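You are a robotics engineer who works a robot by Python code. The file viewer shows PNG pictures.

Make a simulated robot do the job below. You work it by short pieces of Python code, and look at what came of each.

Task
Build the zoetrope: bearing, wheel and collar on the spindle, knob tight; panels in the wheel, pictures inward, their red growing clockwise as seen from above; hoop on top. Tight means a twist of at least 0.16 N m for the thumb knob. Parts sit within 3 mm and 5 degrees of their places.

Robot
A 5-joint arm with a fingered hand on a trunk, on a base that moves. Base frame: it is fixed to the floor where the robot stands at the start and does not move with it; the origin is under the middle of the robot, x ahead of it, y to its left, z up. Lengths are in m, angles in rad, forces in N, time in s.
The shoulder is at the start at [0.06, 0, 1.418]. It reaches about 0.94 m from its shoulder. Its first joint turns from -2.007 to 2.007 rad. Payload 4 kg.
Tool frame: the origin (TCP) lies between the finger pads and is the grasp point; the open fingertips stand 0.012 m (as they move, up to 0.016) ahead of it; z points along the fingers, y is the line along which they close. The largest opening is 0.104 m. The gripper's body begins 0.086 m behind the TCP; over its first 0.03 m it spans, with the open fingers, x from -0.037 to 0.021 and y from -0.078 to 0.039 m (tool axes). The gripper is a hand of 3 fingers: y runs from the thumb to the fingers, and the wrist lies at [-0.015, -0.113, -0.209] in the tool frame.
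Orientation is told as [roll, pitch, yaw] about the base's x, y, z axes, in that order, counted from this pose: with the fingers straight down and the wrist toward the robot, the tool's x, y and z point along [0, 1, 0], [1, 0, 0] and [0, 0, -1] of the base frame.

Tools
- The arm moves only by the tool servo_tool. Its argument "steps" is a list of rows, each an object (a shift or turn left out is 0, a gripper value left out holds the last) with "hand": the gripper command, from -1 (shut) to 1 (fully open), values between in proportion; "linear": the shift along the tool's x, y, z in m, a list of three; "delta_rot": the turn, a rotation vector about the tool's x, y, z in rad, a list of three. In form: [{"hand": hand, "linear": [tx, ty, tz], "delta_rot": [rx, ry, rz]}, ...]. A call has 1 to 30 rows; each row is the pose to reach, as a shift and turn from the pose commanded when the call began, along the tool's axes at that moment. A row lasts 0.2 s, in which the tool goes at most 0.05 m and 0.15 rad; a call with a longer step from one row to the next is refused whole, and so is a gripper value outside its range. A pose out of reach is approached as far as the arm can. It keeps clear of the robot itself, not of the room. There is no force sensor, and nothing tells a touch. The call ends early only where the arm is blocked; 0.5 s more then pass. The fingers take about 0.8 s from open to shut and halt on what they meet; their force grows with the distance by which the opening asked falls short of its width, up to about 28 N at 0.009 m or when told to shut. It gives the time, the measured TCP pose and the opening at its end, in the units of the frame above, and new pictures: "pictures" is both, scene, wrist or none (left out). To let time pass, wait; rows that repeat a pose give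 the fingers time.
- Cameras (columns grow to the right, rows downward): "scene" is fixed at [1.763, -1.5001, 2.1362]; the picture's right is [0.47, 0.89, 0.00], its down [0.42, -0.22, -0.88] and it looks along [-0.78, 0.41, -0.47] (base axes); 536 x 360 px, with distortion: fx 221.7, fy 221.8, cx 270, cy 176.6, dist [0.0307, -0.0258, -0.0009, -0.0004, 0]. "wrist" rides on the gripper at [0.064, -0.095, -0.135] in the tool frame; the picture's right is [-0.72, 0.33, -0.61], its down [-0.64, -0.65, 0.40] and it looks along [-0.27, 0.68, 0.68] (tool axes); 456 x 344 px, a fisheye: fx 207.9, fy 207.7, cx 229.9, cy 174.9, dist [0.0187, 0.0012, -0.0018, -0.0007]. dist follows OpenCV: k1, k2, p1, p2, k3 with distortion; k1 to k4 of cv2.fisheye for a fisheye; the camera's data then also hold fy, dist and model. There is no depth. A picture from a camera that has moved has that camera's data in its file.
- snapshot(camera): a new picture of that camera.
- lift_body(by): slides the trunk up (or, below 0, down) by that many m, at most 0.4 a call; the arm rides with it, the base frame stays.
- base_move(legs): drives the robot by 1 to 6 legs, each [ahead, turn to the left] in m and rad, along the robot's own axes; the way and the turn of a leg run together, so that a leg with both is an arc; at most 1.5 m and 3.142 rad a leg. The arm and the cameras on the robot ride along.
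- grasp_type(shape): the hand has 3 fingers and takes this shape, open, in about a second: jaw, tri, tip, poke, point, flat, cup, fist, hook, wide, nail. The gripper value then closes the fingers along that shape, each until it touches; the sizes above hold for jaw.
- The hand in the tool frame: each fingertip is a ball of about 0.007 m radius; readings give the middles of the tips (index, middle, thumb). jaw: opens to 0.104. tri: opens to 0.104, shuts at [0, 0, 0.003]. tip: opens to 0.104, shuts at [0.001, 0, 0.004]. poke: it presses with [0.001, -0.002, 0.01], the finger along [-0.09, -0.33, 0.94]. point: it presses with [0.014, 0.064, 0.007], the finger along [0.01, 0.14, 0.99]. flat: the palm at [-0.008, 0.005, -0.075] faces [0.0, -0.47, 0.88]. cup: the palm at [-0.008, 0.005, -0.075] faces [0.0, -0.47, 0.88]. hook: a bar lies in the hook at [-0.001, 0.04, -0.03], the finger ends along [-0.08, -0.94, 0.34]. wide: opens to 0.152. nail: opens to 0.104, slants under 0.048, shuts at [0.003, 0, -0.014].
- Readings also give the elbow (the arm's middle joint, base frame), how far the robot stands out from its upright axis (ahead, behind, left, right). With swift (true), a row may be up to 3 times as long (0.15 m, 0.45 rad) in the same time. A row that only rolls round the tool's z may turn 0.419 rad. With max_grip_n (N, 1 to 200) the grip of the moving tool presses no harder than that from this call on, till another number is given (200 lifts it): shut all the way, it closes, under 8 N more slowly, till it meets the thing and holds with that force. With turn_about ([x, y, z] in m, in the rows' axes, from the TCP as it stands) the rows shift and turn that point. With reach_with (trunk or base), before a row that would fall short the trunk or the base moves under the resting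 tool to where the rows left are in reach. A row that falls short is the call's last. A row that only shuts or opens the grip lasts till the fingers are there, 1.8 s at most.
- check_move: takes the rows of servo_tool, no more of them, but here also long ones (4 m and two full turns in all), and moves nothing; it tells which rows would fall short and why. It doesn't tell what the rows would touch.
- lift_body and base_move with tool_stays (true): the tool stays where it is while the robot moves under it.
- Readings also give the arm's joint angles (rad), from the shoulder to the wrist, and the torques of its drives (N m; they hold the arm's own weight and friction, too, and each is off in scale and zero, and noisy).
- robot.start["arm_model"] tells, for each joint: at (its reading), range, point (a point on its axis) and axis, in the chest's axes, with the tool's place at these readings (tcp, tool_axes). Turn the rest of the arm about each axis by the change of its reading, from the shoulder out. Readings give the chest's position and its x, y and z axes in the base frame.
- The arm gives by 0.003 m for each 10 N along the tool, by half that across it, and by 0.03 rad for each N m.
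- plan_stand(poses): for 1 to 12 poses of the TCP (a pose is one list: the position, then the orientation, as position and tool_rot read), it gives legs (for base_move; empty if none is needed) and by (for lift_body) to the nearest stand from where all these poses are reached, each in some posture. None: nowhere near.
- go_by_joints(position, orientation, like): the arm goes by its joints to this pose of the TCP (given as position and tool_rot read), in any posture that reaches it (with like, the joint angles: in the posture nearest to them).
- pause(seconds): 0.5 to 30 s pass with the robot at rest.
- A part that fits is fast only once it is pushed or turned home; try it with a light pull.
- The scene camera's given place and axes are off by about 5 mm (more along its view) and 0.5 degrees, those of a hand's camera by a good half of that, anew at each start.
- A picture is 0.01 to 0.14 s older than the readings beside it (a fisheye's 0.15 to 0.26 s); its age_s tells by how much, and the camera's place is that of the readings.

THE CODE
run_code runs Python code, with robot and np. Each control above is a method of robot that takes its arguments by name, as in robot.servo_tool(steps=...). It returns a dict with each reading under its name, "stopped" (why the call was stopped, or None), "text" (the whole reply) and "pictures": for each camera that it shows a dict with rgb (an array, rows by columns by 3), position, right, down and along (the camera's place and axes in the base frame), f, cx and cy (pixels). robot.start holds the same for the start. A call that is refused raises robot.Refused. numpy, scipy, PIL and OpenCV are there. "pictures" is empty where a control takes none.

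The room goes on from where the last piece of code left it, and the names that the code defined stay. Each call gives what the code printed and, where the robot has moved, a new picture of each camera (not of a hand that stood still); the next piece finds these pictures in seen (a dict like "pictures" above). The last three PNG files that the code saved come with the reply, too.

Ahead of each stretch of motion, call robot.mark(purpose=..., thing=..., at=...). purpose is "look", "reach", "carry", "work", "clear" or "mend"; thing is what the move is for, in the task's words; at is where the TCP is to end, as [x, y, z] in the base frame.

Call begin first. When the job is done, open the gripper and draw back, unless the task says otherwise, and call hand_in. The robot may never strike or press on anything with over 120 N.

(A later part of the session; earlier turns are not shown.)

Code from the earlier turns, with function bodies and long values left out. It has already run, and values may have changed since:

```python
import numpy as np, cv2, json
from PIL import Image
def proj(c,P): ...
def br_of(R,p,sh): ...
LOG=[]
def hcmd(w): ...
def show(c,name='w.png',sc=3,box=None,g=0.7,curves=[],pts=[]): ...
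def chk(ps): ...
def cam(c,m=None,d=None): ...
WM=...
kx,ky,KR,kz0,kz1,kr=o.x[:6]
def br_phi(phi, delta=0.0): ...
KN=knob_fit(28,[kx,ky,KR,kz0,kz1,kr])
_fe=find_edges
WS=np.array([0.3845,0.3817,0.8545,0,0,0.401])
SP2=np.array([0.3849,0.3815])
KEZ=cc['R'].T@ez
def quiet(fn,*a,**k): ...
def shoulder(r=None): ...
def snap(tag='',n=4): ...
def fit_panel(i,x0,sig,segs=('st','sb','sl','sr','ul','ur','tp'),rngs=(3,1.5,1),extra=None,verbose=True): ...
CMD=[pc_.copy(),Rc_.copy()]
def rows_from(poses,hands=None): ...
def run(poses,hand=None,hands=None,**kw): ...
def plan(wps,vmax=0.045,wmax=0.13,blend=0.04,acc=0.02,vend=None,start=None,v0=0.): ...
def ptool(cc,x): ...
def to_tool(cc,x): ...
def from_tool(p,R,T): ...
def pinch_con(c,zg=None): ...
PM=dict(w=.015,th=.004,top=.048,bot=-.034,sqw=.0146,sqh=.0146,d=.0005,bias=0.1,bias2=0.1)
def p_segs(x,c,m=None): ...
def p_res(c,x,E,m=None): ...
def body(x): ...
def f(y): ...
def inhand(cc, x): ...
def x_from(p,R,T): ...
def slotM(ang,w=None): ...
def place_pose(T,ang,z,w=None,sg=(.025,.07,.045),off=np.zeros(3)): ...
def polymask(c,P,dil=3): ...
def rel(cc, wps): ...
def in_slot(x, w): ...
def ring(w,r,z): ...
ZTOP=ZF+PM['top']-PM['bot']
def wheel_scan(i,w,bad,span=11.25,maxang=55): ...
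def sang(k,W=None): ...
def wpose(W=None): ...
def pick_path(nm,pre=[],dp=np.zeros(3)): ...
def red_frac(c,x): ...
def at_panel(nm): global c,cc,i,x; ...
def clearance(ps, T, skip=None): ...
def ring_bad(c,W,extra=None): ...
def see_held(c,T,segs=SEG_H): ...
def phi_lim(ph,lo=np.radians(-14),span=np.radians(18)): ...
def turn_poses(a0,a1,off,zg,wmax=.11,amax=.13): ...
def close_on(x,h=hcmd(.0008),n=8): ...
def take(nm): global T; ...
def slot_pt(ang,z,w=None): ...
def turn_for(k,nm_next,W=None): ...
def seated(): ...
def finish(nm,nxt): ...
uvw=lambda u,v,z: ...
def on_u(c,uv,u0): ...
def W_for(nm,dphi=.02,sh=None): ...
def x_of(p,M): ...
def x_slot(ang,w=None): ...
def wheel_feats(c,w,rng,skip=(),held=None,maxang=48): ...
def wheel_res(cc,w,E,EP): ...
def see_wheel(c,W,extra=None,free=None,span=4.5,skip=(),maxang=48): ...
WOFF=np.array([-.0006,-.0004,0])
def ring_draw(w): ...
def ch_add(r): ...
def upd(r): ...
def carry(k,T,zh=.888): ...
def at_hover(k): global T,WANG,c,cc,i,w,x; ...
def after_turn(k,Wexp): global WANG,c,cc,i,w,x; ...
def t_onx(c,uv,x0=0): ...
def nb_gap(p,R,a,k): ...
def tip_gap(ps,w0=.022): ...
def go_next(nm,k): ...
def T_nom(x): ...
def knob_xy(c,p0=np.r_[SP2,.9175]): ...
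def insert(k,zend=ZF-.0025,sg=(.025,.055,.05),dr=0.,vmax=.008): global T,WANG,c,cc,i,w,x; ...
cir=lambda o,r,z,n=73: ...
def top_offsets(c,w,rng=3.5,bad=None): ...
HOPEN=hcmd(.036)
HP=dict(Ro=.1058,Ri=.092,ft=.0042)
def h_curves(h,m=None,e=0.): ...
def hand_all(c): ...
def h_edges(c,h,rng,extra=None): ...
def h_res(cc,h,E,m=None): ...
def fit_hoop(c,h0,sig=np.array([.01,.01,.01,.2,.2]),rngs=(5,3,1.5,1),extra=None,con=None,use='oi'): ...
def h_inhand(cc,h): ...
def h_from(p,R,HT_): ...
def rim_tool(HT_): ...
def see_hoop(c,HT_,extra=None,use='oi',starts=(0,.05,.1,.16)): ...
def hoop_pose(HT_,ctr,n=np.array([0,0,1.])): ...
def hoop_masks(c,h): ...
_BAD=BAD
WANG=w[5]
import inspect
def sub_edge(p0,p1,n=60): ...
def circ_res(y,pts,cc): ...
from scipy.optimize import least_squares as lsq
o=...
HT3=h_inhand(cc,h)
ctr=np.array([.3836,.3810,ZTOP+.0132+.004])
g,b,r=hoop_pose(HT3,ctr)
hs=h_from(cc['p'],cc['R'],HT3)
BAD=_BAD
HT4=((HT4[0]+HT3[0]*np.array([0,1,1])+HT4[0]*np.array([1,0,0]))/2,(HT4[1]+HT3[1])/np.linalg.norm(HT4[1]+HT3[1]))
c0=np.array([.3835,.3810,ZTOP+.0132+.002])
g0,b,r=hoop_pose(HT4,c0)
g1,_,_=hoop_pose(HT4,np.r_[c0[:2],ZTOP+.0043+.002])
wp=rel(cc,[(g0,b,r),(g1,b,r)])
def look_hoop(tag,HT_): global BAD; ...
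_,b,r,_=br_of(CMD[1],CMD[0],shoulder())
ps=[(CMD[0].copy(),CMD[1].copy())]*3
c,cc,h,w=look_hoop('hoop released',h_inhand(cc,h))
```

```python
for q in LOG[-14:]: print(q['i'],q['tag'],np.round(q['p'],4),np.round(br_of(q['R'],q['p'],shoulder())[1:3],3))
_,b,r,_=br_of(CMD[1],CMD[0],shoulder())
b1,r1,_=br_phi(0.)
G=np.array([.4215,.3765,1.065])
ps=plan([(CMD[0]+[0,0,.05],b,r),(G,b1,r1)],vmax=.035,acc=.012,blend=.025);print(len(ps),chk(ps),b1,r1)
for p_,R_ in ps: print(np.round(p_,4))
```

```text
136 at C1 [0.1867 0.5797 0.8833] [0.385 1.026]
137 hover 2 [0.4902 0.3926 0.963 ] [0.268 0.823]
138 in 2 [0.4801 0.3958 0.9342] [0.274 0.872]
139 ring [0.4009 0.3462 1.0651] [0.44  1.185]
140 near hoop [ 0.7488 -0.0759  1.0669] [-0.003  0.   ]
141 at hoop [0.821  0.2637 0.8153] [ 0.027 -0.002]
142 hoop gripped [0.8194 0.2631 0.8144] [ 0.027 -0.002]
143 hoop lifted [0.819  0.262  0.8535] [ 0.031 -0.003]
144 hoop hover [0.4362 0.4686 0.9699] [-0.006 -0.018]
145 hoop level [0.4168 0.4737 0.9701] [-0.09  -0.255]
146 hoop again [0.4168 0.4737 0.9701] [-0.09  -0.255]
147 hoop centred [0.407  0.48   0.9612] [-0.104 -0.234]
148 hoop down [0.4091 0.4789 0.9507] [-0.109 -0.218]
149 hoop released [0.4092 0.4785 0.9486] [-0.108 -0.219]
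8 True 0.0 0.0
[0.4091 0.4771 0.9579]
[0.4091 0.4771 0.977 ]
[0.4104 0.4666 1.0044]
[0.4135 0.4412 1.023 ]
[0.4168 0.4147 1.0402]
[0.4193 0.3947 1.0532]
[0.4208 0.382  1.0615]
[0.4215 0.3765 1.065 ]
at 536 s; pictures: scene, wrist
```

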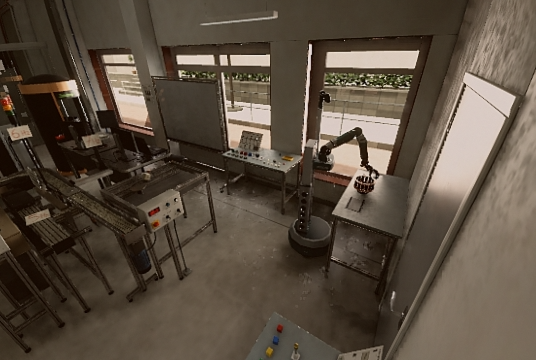

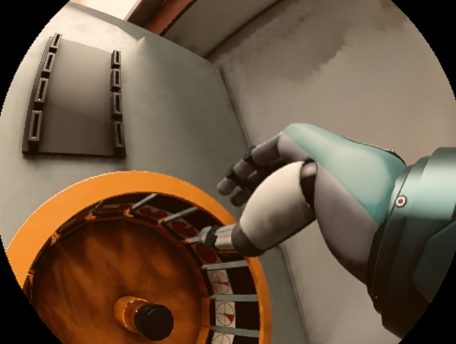

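```python
robot.mark(purpose='clear',thing='hoop',at=[float(v) for v in G])
run(ps,hands=[HOPEN,HOPEN,-.1,.2,.5,.8,1.,1.],max_grip_n=200)
c=snap('final',n=6);cc=cam(c)
h,E=fit_hoop(c,np.r_[h[:3],0,0],use='o',rngs=(5,3,2,1.2))
h2,E2=fit_hoop(c,h,use='oi',rngs=(2,1.2))
BAD=_BAD|hoop_masks(c,h)
try: w=see_wheel(c,WANG,span=4.5)
finally: BAD=_BAD
show(cc,'w.png',sc=3)
U=proj(cc,h_curves(h)['o']);bx=(max(0,int(U[:,0].min())-15),max(0,int(U[:,1].min())-15),min(456,int(U[:,0].max())+15),min(344,int(U[:,1].max())+15));print(bx)
show(cc,'a.png',sc=6,box=bx)
show(cc,'b.png',sc=6,box=bx,curves=list(h_curves(h).values())+ring_draw(w))
```

```text
at [0.4217 0.3766 1.0648] err mm [ 0.2  0.1 -0.2] rot err [-0.002 -0.001  0.002] grip 0.0973 t 537.8
hoop [ 0.3821  0.3802  0.9487 -0.0019  0.0029] sd [0.1 0.1 0.2 3.7 3.1] {'o': (125, 0.0, 0.13)}
hoop [0.3824 0.3803 0.9486 0.0015 0.0095] sd [0.1 0.1 0.2 3.3 2.8] {'o': (125, -0.06, 0.19), 'i': (128, -0.16, 0.55)}
wheel [0.3845 0.3804 0.8525 0.0026 0.0048] W 29.6 change -0.2 score 132 slot pts 0 panels [5, 3, 1, 16, 14, 15, 13, 4, 2] rms 0.27
(36, 138, 226, 334)
at 539 s; pictures: scene, wrist, w.png, a.png, b.png
```

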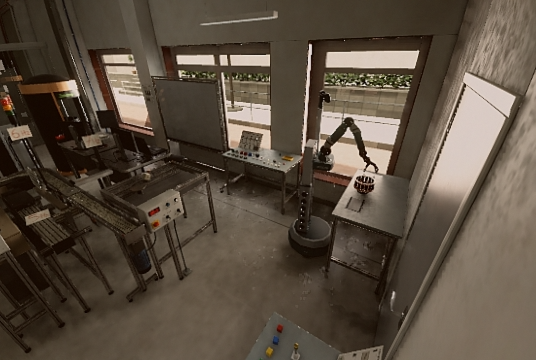

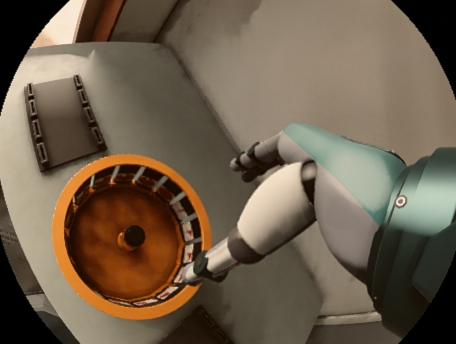

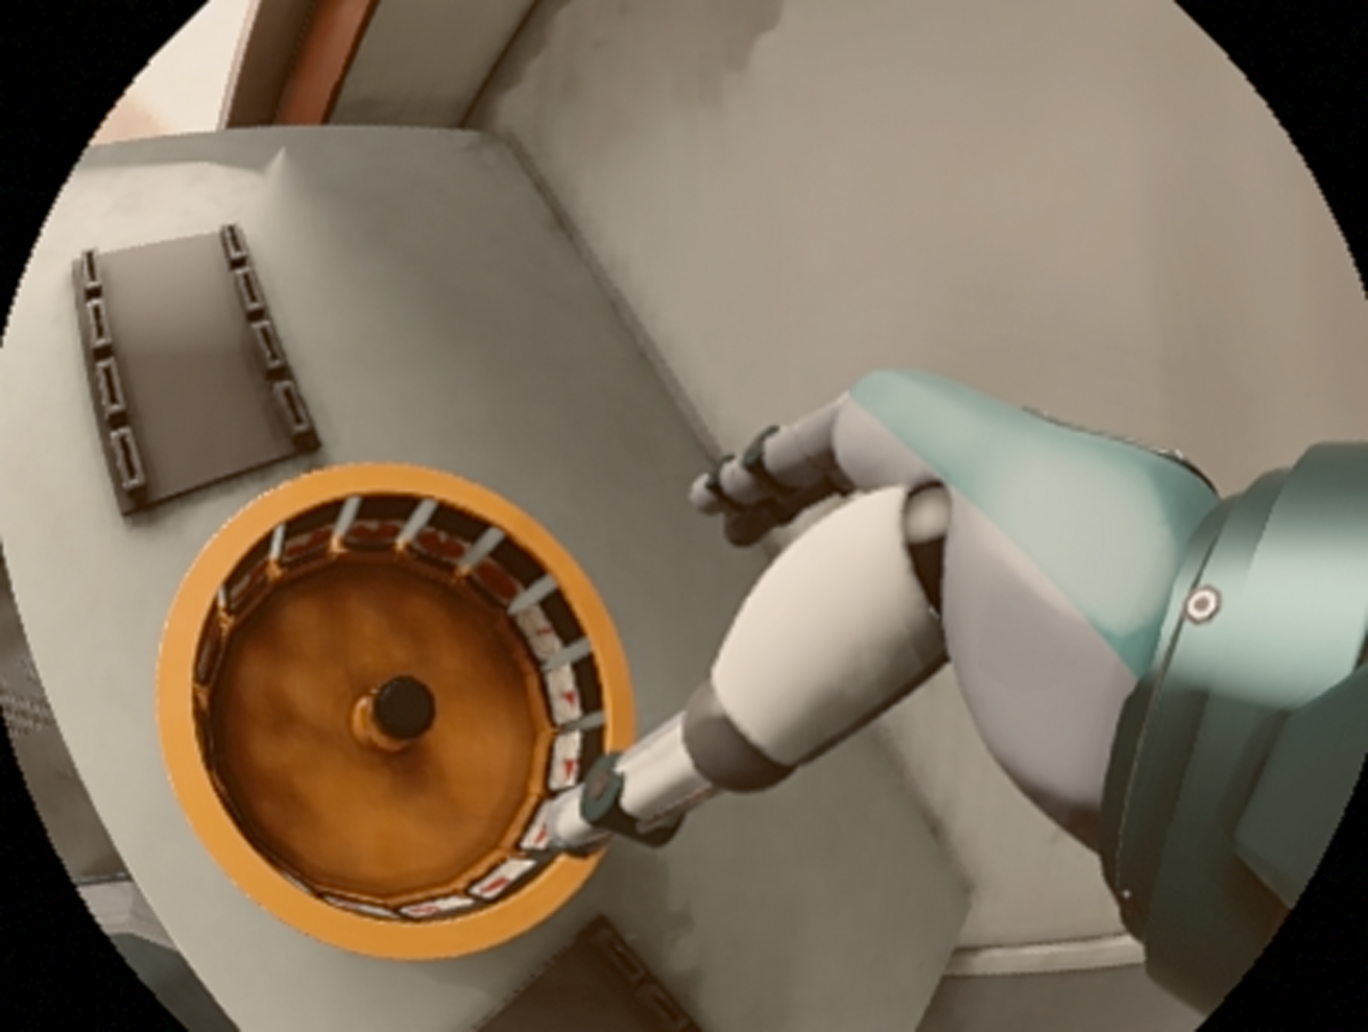

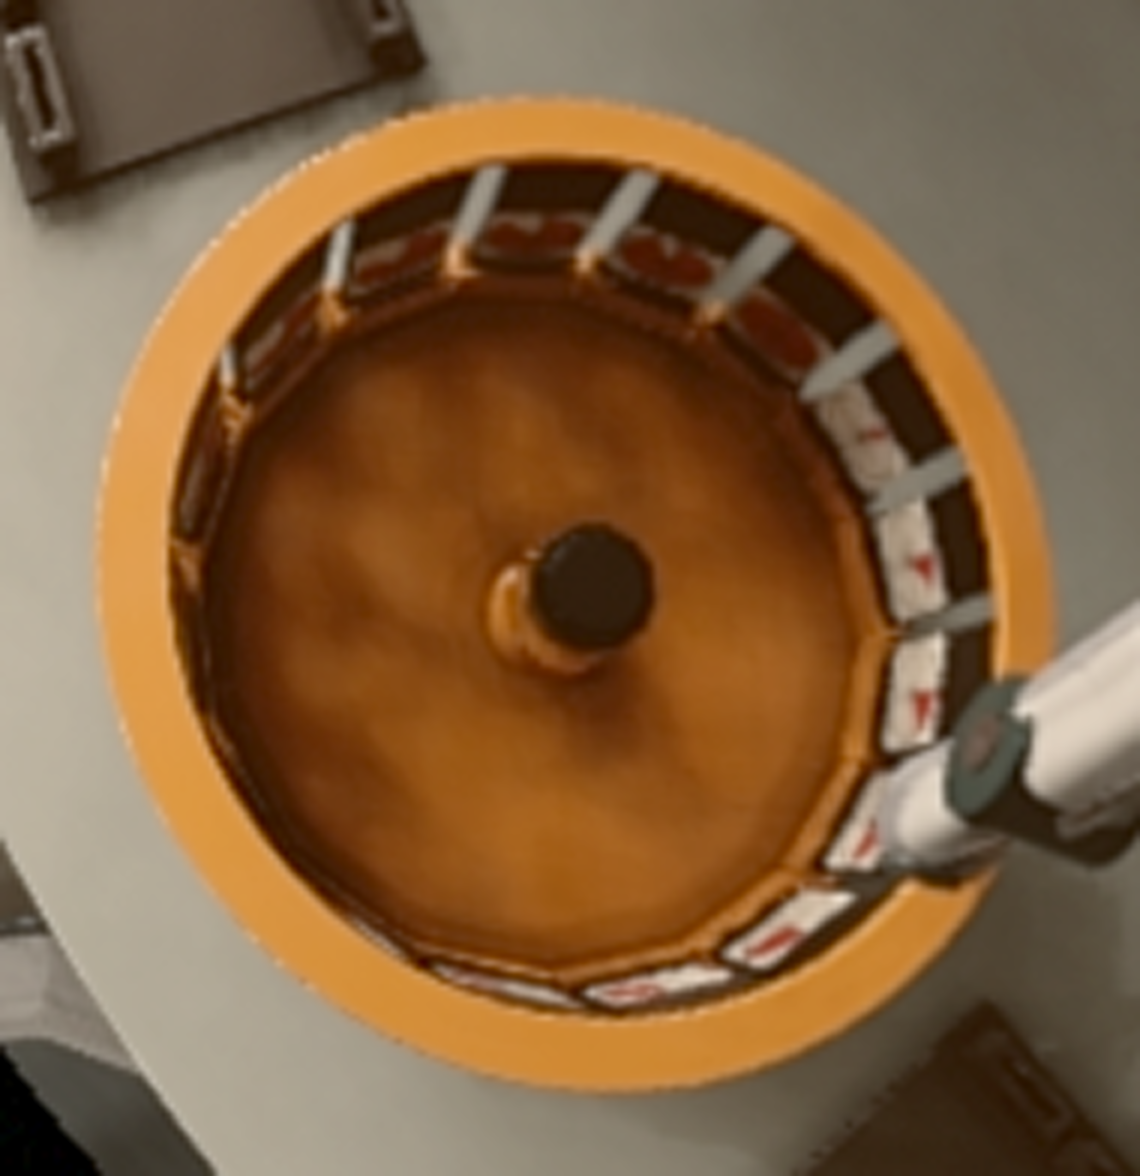

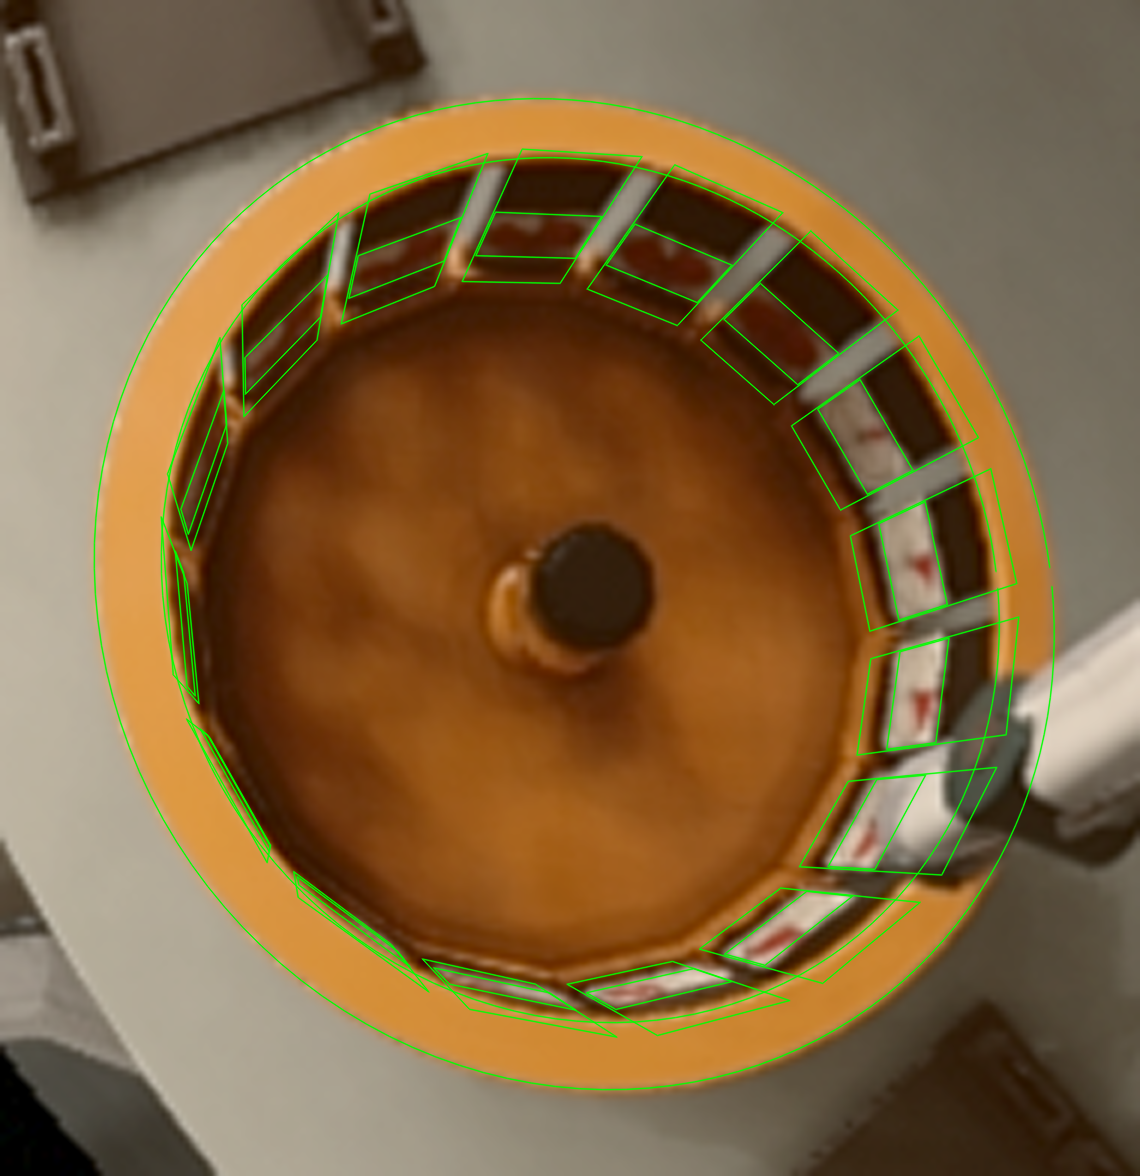

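```python
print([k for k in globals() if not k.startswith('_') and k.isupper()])
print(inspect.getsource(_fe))
print(WM, PM)
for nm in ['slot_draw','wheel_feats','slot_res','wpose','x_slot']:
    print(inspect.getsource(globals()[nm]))
print(cam(c)['position'],cam(LOG[149])['position'])
```

```text
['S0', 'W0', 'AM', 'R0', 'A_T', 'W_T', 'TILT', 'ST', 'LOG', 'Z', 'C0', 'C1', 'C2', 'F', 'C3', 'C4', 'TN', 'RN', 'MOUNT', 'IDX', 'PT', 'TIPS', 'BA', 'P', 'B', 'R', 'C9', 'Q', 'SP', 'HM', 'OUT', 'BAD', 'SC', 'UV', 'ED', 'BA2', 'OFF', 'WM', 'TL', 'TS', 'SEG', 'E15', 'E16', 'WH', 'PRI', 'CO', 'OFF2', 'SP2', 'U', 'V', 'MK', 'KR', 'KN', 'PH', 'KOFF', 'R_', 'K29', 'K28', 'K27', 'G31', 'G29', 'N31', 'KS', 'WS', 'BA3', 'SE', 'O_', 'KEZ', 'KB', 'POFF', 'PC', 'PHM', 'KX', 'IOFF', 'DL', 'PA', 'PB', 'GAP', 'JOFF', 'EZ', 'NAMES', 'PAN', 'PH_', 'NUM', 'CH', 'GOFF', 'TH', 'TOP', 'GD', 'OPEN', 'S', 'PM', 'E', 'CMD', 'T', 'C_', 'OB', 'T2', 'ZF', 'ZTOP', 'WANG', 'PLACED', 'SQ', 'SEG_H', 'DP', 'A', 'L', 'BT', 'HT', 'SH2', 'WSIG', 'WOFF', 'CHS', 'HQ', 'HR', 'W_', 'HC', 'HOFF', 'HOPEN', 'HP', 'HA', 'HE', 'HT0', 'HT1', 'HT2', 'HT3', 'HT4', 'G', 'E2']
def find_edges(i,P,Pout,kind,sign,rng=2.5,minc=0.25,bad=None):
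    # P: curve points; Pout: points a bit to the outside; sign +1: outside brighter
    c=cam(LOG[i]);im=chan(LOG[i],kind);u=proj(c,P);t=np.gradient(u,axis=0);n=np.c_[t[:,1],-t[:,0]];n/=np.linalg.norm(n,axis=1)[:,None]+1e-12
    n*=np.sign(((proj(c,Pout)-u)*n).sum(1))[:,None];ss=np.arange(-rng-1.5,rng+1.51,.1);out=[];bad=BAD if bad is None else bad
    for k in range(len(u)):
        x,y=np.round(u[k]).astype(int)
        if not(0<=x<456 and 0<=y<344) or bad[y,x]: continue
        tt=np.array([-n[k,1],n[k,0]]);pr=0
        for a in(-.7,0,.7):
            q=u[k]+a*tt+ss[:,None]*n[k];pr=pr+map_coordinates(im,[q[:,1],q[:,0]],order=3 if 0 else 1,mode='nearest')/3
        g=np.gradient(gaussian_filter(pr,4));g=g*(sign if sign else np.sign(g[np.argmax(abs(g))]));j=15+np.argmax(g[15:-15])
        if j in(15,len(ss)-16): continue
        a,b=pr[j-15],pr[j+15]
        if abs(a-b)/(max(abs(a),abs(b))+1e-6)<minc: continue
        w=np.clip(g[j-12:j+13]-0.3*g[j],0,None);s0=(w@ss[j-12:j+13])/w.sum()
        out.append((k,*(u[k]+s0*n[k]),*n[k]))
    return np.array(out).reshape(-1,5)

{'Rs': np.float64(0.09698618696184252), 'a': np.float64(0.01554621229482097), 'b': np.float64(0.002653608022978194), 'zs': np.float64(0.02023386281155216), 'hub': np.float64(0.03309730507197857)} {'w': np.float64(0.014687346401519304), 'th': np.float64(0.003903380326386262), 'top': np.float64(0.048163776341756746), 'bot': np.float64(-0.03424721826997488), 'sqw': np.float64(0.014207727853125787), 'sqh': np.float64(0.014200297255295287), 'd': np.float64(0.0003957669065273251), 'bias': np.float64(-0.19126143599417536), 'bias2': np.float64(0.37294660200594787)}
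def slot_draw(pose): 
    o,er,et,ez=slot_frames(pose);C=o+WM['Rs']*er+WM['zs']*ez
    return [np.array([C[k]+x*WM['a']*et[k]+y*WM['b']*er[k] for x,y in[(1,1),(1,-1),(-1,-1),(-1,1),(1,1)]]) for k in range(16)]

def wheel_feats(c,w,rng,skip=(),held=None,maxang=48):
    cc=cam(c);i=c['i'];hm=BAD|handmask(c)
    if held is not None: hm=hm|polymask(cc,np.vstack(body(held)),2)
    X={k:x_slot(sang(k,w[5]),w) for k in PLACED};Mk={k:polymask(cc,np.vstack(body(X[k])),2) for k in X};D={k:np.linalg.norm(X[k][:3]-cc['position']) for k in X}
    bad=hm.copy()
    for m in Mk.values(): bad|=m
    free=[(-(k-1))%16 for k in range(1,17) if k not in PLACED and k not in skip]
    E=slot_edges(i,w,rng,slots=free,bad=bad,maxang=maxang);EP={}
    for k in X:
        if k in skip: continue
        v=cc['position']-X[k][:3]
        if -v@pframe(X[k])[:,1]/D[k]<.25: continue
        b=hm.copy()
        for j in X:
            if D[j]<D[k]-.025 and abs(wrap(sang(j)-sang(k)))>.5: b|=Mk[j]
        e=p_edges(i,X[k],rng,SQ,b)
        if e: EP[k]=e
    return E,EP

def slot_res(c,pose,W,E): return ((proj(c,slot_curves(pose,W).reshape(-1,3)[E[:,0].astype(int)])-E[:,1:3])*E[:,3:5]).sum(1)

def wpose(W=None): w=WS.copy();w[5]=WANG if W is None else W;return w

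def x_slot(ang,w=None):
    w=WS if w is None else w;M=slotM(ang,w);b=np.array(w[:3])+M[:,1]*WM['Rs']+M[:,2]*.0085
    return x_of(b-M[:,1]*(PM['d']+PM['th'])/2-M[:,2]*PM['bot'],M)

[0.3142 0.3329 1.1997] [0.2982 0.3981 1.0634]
at 539 s; pictures: none, as the robot has not moved
```

```python
print(KR,KN,KEZ,SP2,WS,WOFF)
from scipy.ndimage import map_coordinates, gaussian_filter
from scipy.spatial import ConvexHull
def blob_edges(c,u0,r0,nang=48):
    im=c['rgb'].astype(float)[...,0] if 'f32' not in c else np.array(c['f32'],float)[...,0]
    out=[]
    for a in np.linspace(0,2*np.pi,nang,endpoint=False):
        s=np.arange(r0*.6,r0*1.5,.1);q=u0+s[:,None]*[np.cos(a),np.sin(a)]
        if q[:,1].max()>342: 
            q=q[q[:,1]<342];s=s[:len(q)]
        v=map_coordinates(im,[q[:,1],q[:,0]],order=1);g=np.gradient(gaussian_filter(v,4))
        j=np.argmax(g[12:-12])+12;wv=np.clip(g[j-12:j+13]-.3*g[j],0,None);s0=wv@s[j-12:j+13]/wv.sum()
        out.append(u0+s0*np.array([np.cos(a),np.sin(a)]))
    return np.array(out)
def sil_res(cc,x,y,zt,zb,Rk,pts):
    th=np.linspace(0,2*np.pi,180,endpoint=False);ring=np.c_[np.cos(th),np.sin(th),0*th]
    U=proj(cc,np.vstack([[x,y,zt]+Rk*ring,[x,y,zb]+Rk*ring]));eq=ConvexHull(U).equations
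    return (pts@eq[:,:2].T+eq[:,2]).max(1)
views=[146,147,148,149,150];KE={}
for i in views:
    ci=cam(LOG[i]);u0=proj(ci,np.array([[.384,.381,.912]]))[0];r0=208*.0155/np.linalg.norm(ci['position']-[.384,.381,.912])*1.08
    e=blob_edges(LOG[i],u0,r0);u0=e.mean(0);r0=np.median(np.linalg.norm(e-u0,axis=1));KE[i]=blob_edges(LOG[i],u0,r0);print(i,u0,r0)
o=lsq(lambda y:np.concatenate([sil_res(cam(LOG[i]),*y,KE[i]) for i in views]),[.384,.381,.917,.906,.015],x_scale=.001,loss='soft_l1',f_scale=.3,diff_step=1e-5)
print(np.round(o.x,4),np.round(np.median(abs(o.fun)),2));KP=o.x
for i in views:
    oo=lsq(lambda y:sil_res(cam(LOG[i]),y[0],y[1],*KP[2:],KE[i]),KP[:2],x_scale=.001,loss='soft_l1',f_scale=.3,diff_step=1e-5);print(i,np.round(oo.x,4),np.round(np.median(abs(oo.fun)),2))
    oo=lsq(lambda y:sil_res(cam(LOG[i]),y[0],y[1],.9175,.9175-(KP[2]-KP[3]),y[2],KE[i]),[*KP[:2],KP[4]],x_scale=.001,loss='soft_l1',f_scale=.3,diff_step=1e-5);print('   fixed z',np.round(oo.x,4),np.round(np.median(abs(oo.fun)),2))
show(cam(LOG[150]),'a.png',sc=12,box=(105,210,160,265),pts=KE[150]) if 0 else None
```

```text
0.014605798055768676 [0.9552 0.1552 0.0146 0.8063 0.8184 0.0088] [-0.6213  0.0874 -0.7787] [0.3849 0.3815] [0.3849 0.3816 0.8527 0.0022 0.0025 0.4016] [-0.0006 -0.0004  0.    ]
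code195:12: RuntimeWarning: invalid value encountered in scalar divide
  j=np.argmax(g[12:-12])+12;wv=np.clip(g[j-12:j+13]-.3*g[j],0,None);s0=wv@s[j-12:j+13]/wv.sum()
Traceback (most recent call last):
  File "code195", line 22, in <module>
    e=blob_edges(LOG[i],u0,r0);u0=e.mean(0);r0=np.median(np.linalg.norm(e-u0,axis=1));KE[i]=blob_edges(LOG[i],u0,r0);print(i,u0,r0)
                                                                                            ~~~~~~~~~~^^^^^^^^^^^^^^
  File "code195", line 8, in blob_edges
    s=np.arange(r0*.6,r0*1.5,.1);q=u0+s[:,None]*[np.cos(a),np.sin(a)]
ValueError: arange: cannot compute length
at 539 s; pictures: none, as the robot has not moved
```

```python
def blob_edges(c,u0,r0,nang=48):
    im=c['rgb'].astype(float)[...,0]
    out=[]
    for a in np.linspace(0,2*np.pi,nang,endpoint=False):
        s=np.arange(r0*.55,r0*1.55,.1);q=u0+s[:,None]*[np.cos(a),np.sin(a)]
        q=q[q[:,1]<342];s=s[:len(q)]
        if len(s)<40: continue
        v=map_coordinates(im,[q[:,1],q[:,0]],order=1);g=np.gradient(gaussian_filter(v,4))
        j=np.argmax(g[12:-12])+12
        if g[j]<.5: continue
        wv=np.clip(g[j-12:j+13]-.3*g[j],0,None);s0=wv@s[j-12:j+13]/wv.sum()
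        out.append(u0+s0*np.array([np.cos(a),np.sin(a)]))
    return np.array(out)
KE={}
for i in views:
    ci=cam(LOG[i]);u0=proj(ci,np.array([[.384,.381,.912]]))[0];r0=208*.0155/np.linalg.norm(ci['position']-[.384,.381,.912])*1.08
    e=blob_edges(LOG[i],u0,r0);u0=(e.max(0)+e.min(0))/2;r0=np.median(np.linalg.norm(e-u0,axis=1));KE[i]=blob_edges(LOG[i],u0,r0);print(i,u0,r0,len(KE[i]))
o=lsq(lambda y:np.concatenate([sil_res(cam(LOG[i]),*y,KE[i]) for i in views]),[.384,.381,.917,.906,.015],x_scale=.001,loss='soft_l1',f_scale=.3,diff_step=1e-5)
print(np.round(o.x,4),np.round(np.median(abs(o.fun)),2));KP=o.x
for i in views:
    oo=lsq(lambda y:sil_res(cam(LOG[i]),y[0],y[1],*KP[2:],KE[i]),KP[:2],x_scale=.001,loss='soft_l1',f_scale=.3,diff_step=1e-5);print(i,np.round(oo.x,4),np.round(np.median(abs(oo.fun)),2))
    oo=lsq(lambda y:sil_res(cam(LOG[i]),y[0],y[1],.9175,.9175-(KP[2]-KP[3]),y[2],KE[i]),[*KP[:2],KP[4]],x_scale=.001,loss='soft_l1',f_scale=.3,diff_step=1e-5);print('   fixed z',np.round(oo.x,4),np.round(np.median(abs(oo.fun)),2))
from PIL import Image, ImageDraw
tiles=[]
for i in (146,149,150):
    u0=KE[i].mean(0).astype(int);x0,y0=u0[0]-30,min(u0[1]-30,344-60)
    t=Image.fromarray((255*(LOG[i]['rgb'][y0:y0+60,x0:x0+60]/255.)**.7).astype(np.uint8)).resize((480,480),Image.BICUBIC);d=ImageDraw.Draw(t)
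    for q in KE[i]: x,y=(q-[x0,y0]+.5)*8;d.ellipse([x-1.5,y-1.5,x+1.5,y+1.5],fill=(0,255,0))
    tiles.append(np.array(t))
Image.fromarray(np.hstack(tiles)).save('k.png')
```

```text
146 [113.5238 128.3695] 7.126555029184636 31
147 [137.8617 158.3901] 16.889837675284085 18
148 [150.6426 173.4186] 8.313512821720899 2
149 [152.1    172.4595] 7.82429337410761 4
Traceback (most recent call last):
  File "code196", line 17, in <module>
    e=blob_edges(LOG[i],u0,r0);u0=(e.max(0)+e.min(0))/2;r0=np.median(np.linalg.norm(e-u0,axis=1));KE[i]=blob_edges(LOG[i],u0,r0);print(i,u0,r0,len(KE[i]))
                                   ~~~~~^^^
ValueError: zero-size array to reduction operation maximum which has no identity
at 539 s; pictures: none, as the robot has not moved
```

```python
KE={}
for i in views:
    ci=cam(LOG[i]);u0=np.array(proj(ci,np.array([[.384,.381,.912]]))).reshape(2);r0=208*.0155/np.linalg.norm(ci['position']-[.384,.381,.912])*1.08
    e=blob_edges(LOG[i],u0,r0);u0=(e.max(0)+e.min(0))/2;r0=np.median(np.linalg.norm(e-u0,axis=1));KE[i]=blob_edges(LOG[i],u0,r0);print(i,u0,r0,len(KE[i]))
o=lsq(lambda y:np.concatenate([sil_res(cam(LOG[i]),*y,KE[i]) for i in views]),[.384,.381,.917,.906,.015],x_scale=.001,loss='soft_l1',f_scale=.3,diff_step=1e-5)
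print(np.round(o.x,4),np.round(np.median(abs(o.fun)),2));KP=o.x
for i in views:
    oo=lsq(lambda y:sil_res(cam(LOG[i]),y[0],y[1],*KP[2:],KE[i]),KP[:2],x_scale=.001,loss='soft_l1',f_scale=.3,diff_step=1e-5);print(i,np.round(oo.x,4),np.round(np.median(abs(oo.fun)),2))
    oo=lsq(lambda y:sil_res(cam(LOG[i]),y[0],y[1],.9175,.9175-(KP[2]-KP[3]),y[2],KE[i]),[*KP[:2],KP[4]],x_scale=.001,loss='soft_l1',f_scale=.3,diff_step=1e-5);print('   fixed z',np.round(oo.x,4),np.round(np.median(abs(oo.fun)),2))
from PIL import Image, ImageDraw
tiles=[]
for i in (146,149,150):
    u0=KE[i].mean(0).astype(int);x0,y0=u0[0]-30,min(u0[1]-30,344-60)
    t=Image.fromarray((255*(LOG[i]['rgb'][y0:y0+60,x0:x0+60]/255.)**.7).astype(np.uint8)).resize((480,480),Image.BICUBIC);d=ImageDraw.Draw(t)
    for q in KE[i]: x,y=(q-[x0,y0]+.5)*8;d.ellipse([x-1.5,y-1.5,x+1.5,y+1.5],fill=(0,255,0))
    tiles.append(np.array(t))
Image.fromarray(np.hstack(tiles)).save('k.png')
```

```text
146 [127.4753 307.6383] 19.09914399161927 48
147 [145.7087 318.734 ] 18.33268787876134 48
148 [151.7739 320.4235] 19.24183469699991 48
149 [149.0185 320.1157] 20.684857026403872 48
150 [134.0841 235.556 ] 10.7180802217393 48
[0.385  0.3807 0.915  0.9025 0.0144] 0.35
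146 [0.3845 0.3802] 0.33
   fixed z [0.3832 0.3804 0.0143] 0.36
147 [0.3851 0.381 ] 0.22
   fixed z [0.3838 0.3813 0.0141] 0.22
148 [0.3848 0.3808] 0.28
   fixed z [0.3834 0.3811 0.014 ] 0.27
149 [0.3854 0.3808] 0.33
   fixed z [0.3839 0.381  0.0142] 0.39
150 [0.385  0.3807] 0.15
   fixed z [0.3844 0.3803 0.0142] 0.14
at 539 s; pictures: k.png
```

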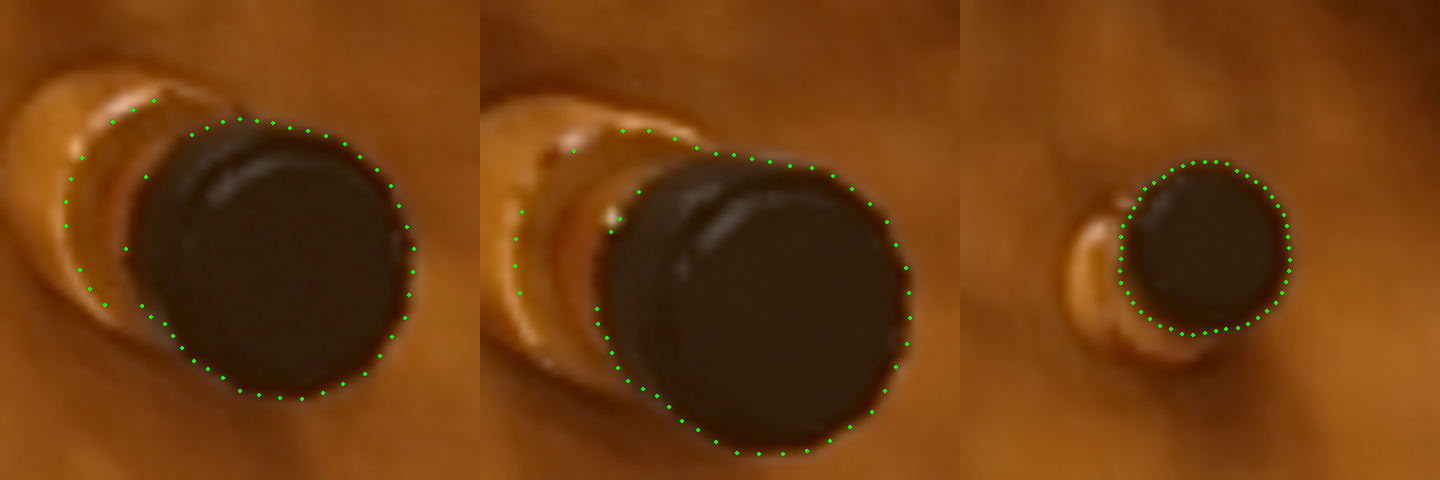

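```python
EH={}
for i in (149,150):
    hh,Ei=quiet(fit_hoop,LOG[i],np.array([.3822,.3803,.949,0,0]),use='o',rngs=(4,2,1.2));EH[i]=h_edges(LOG[i],hh,1.2);print(i,np.round(hh,4))
def jr(y,keys='o'):
    m=dict(HP);m['Ro']=y[5];out=[]
    for i in EH:
        r_=h_res(cam(LOG[i]),y[:5],{k:EH[i][k] for k in keys},m);out+=list(r_.values())
    return np.concatenate(out)
o=lsq(jr,[.3822,.3803,.949,0,0,.1058],x_scale=.001,loss='soft_l1',f_scale=.3);print(np.round(o.x,4),o.fun.std())
# wheel inner rim picture
cc=cam(LOG[150])
im=LOG[150]['rgb'].astype(float)
crop=im[150:330,45:220];g=(255*np.clip(crop/170,0,1)**.55).astype(np.uint8)
Image.fromarray(g).resize((175*7,180*7),Image.BICUBIC).save('k.png')
```

```text
149 [ 0.3824  0.3807  0.9496 -0.0112  0.0071]
150 [ 0.3821  0.3802  0.9487 -0.0019  0.003 ]
[ 0.3818  0.3801  0.9504 -0.0055  0.0088  0.1053] 0.16408295765066516
at 539 s; pictures: k.png
```

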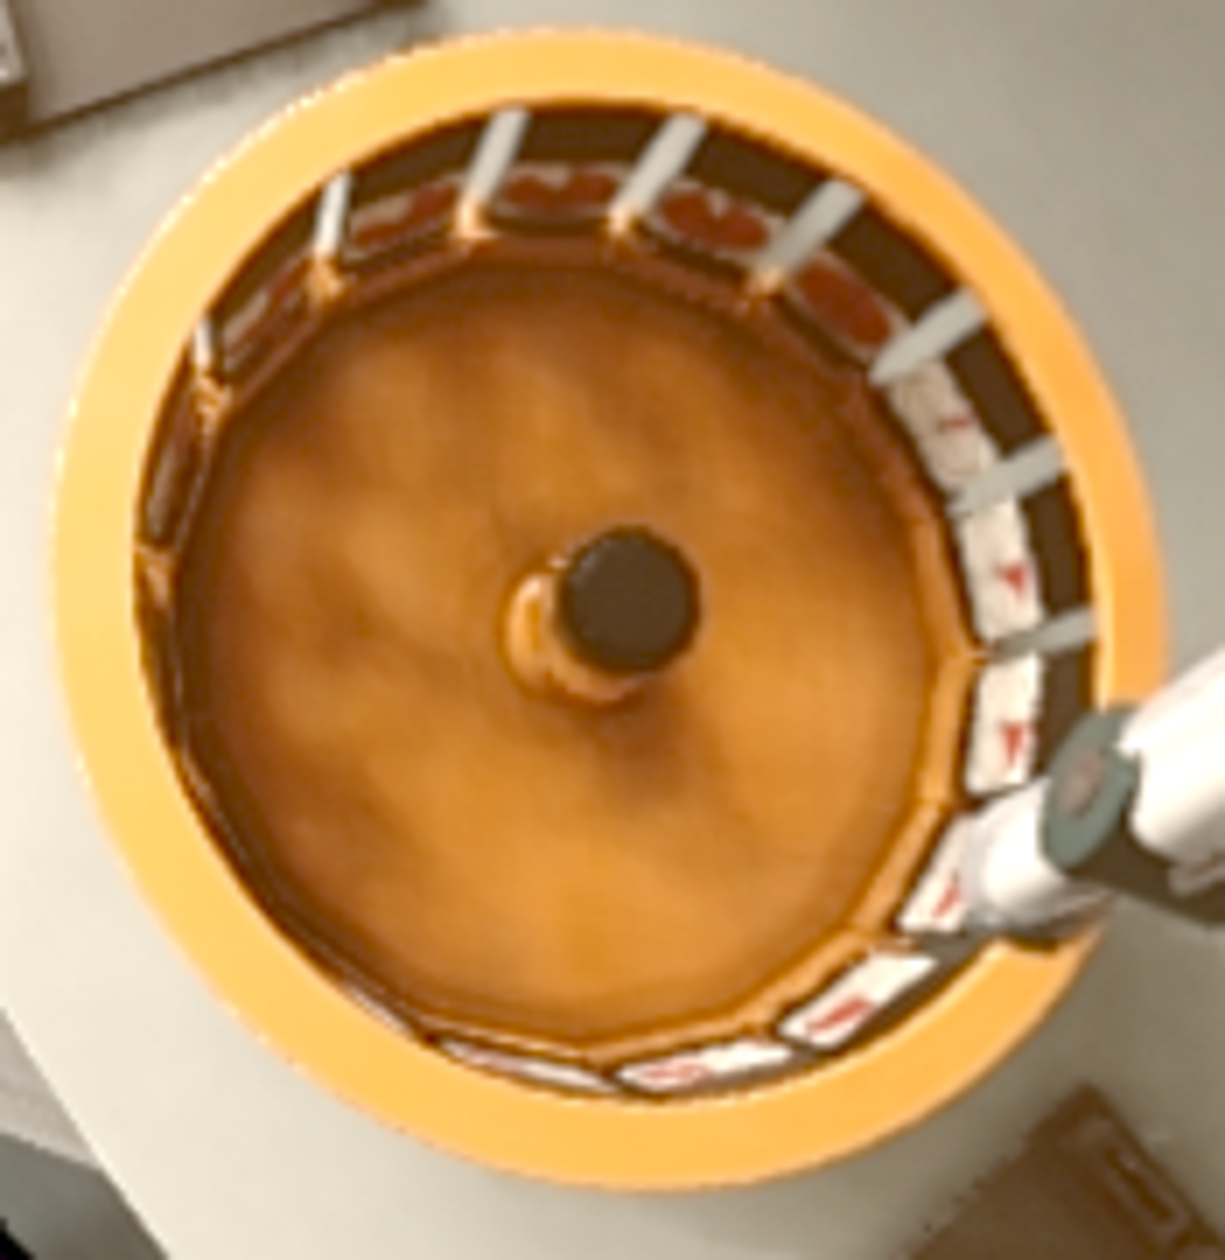

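```python
HT5=(np.array([-.0049,-.0996,-.0073]),np.array([-.1463,.1044,-.9837]))
hc=np.array([.3824,.3807,.9496])
g,b,r=hoop_pose(HT5,hc);print(g,b,r)
gc=g+np.array([0,-.0008,.0002])   # commanded offset seen at this place
ps=plan([(gc+[0,0,.045],b,r),(gc,b,r)],vmax=.035,acc=.011,vend=.004,blend=.022);print(len(ps),chk(ps))
for p_,R_ in ps: print(np.round(p_,4))
n=len(ps);hands=[max(HOPEN,1-(1-HOPEN)*(k+1)/4) for k in range(n)]
robot.mark(purpose='mend',thing='hoop',at=[float(v) for v in g])
run(ps,hands=hands)
c,cc,h,w=look_hoop('hoop regrip',HT5)
```

```text
[0.4095 0.4769 0.9521] -0.11717942208381404 -0.21332028972042325
9 True
[0.4208 0.3821 1.0612]
[0.4192 0.3952 1.0523]
[0.4168 0.4158 1.0383]
[0.4139 0.4397 1.0221]
[0.411  0.4632 1.0055]
[0.4096 0.4753 0.984 ]
[0.4095 0.4761 0.9662]
[0.4095 0.4761 0.9556]
[0.4095 0.4761 0.9523]
at [0.4093 0.477  0.9519] err mm [-0.2  0.9 -0.4] rot err [ 0.     0.001 -0.001] grip 0.034 t 543.0
hoop [ 0.3821  0.38    0.9477 -0.0121  0.0113] sd [0.2 0.5 0.8 3.5 7.2] {'o': (59, -0.0, 0.14)}
in hand (array([-0.0049, -0.1   , -0.0059]), array([-0.1518,  0.1194, -0.9812])) [ 0.0008 -0.0013  0.0052]
wheel [0.3833 0.3797 0.8512 0.0078 0.0101] W 30.0 change 0.2 score 82 slot pts 0 panels [3, 1, 14, 15, 2] rms 0.26
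at 543 s; pictures: scene, wrist, w.png, a.png
```

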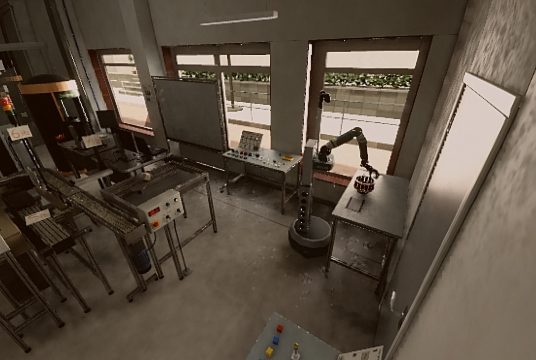

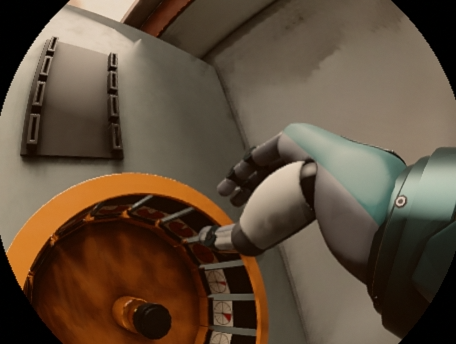

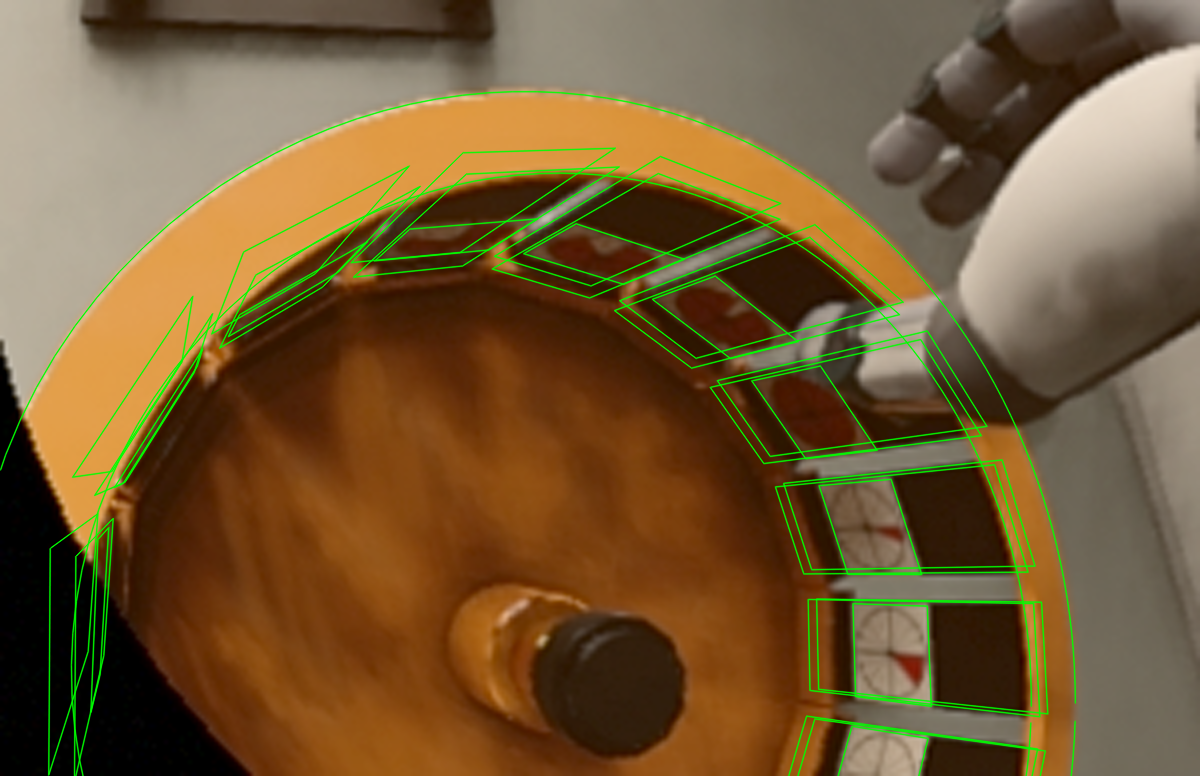

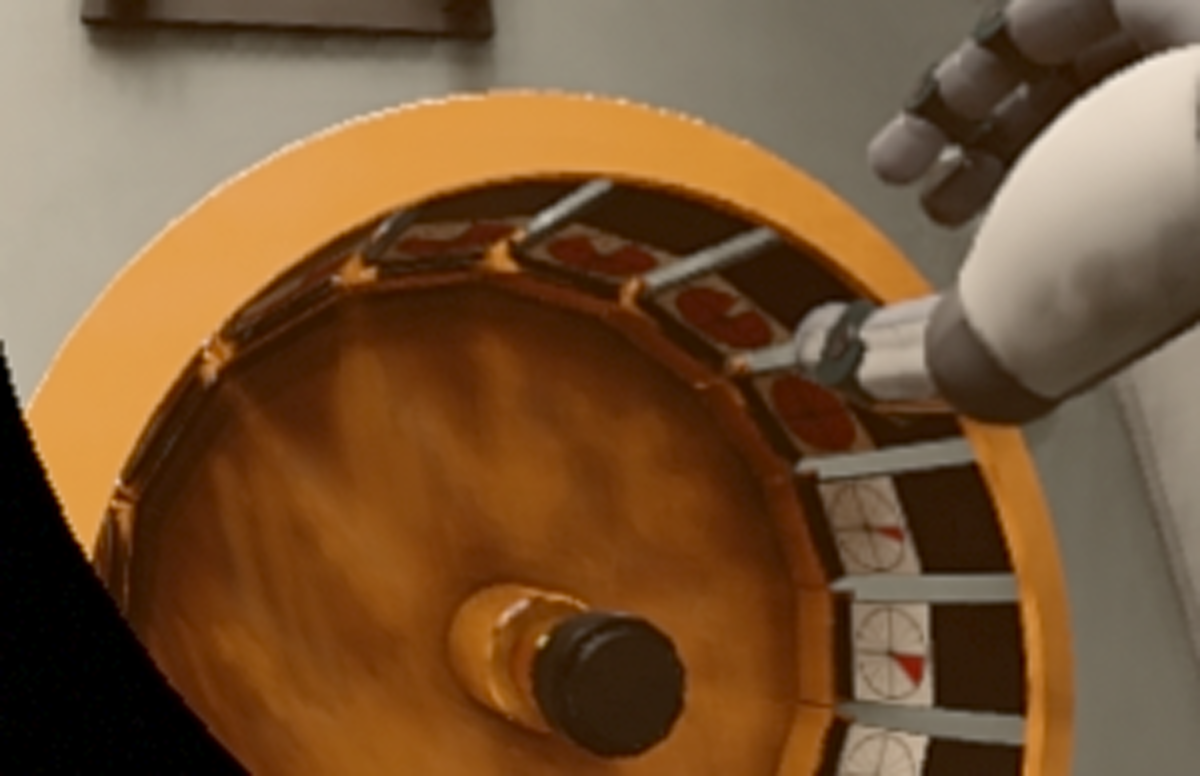

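```python
_,b,r,_=br_of(CMD[1],CMD[0],shoulder())
ps=plan([(CMD[0]+[0,-.0004,-.0031],b,r)],vmax=.003,acc=.003,vend=.002);print(len(ps))
ps=ps+[ps[-1]]
run(ps,hands=[hcmd(.028)]*(len(ps)-1)+[-1],max_grip_n=13)
c,cc,h,w=look_hoop('hoop regripped',HT5)
```

```text
2
at [0.409  0.4762 0.9498] err mm [-0.5  0.5  0.6] rot err [ 0.     0.001 -0.   ] grip 0.008 t 544.9
hoop [ 0.3789  0.3821  0.9337  0.1303 -0.1016] sd [ 0.3  0.4  0.9  7.9 10.3] {'o': (43, -0.03, 0.44)}
in hand (array([ 0.0001, -0.1001,  0.0057]), array([-0.0898, -0.0511, -0.9946])) [ 0.     -0.0007  0.0006]
wheel [ 0.3838  0.38    0.8524  0.0093 -0.0016] W 30.0 change 0.2 score 80 slot pts 0 panels [3, 1, 14, 15, 2] rms 0.33
at 545 s; pictures: scene, wrist, w.png, a.png
```

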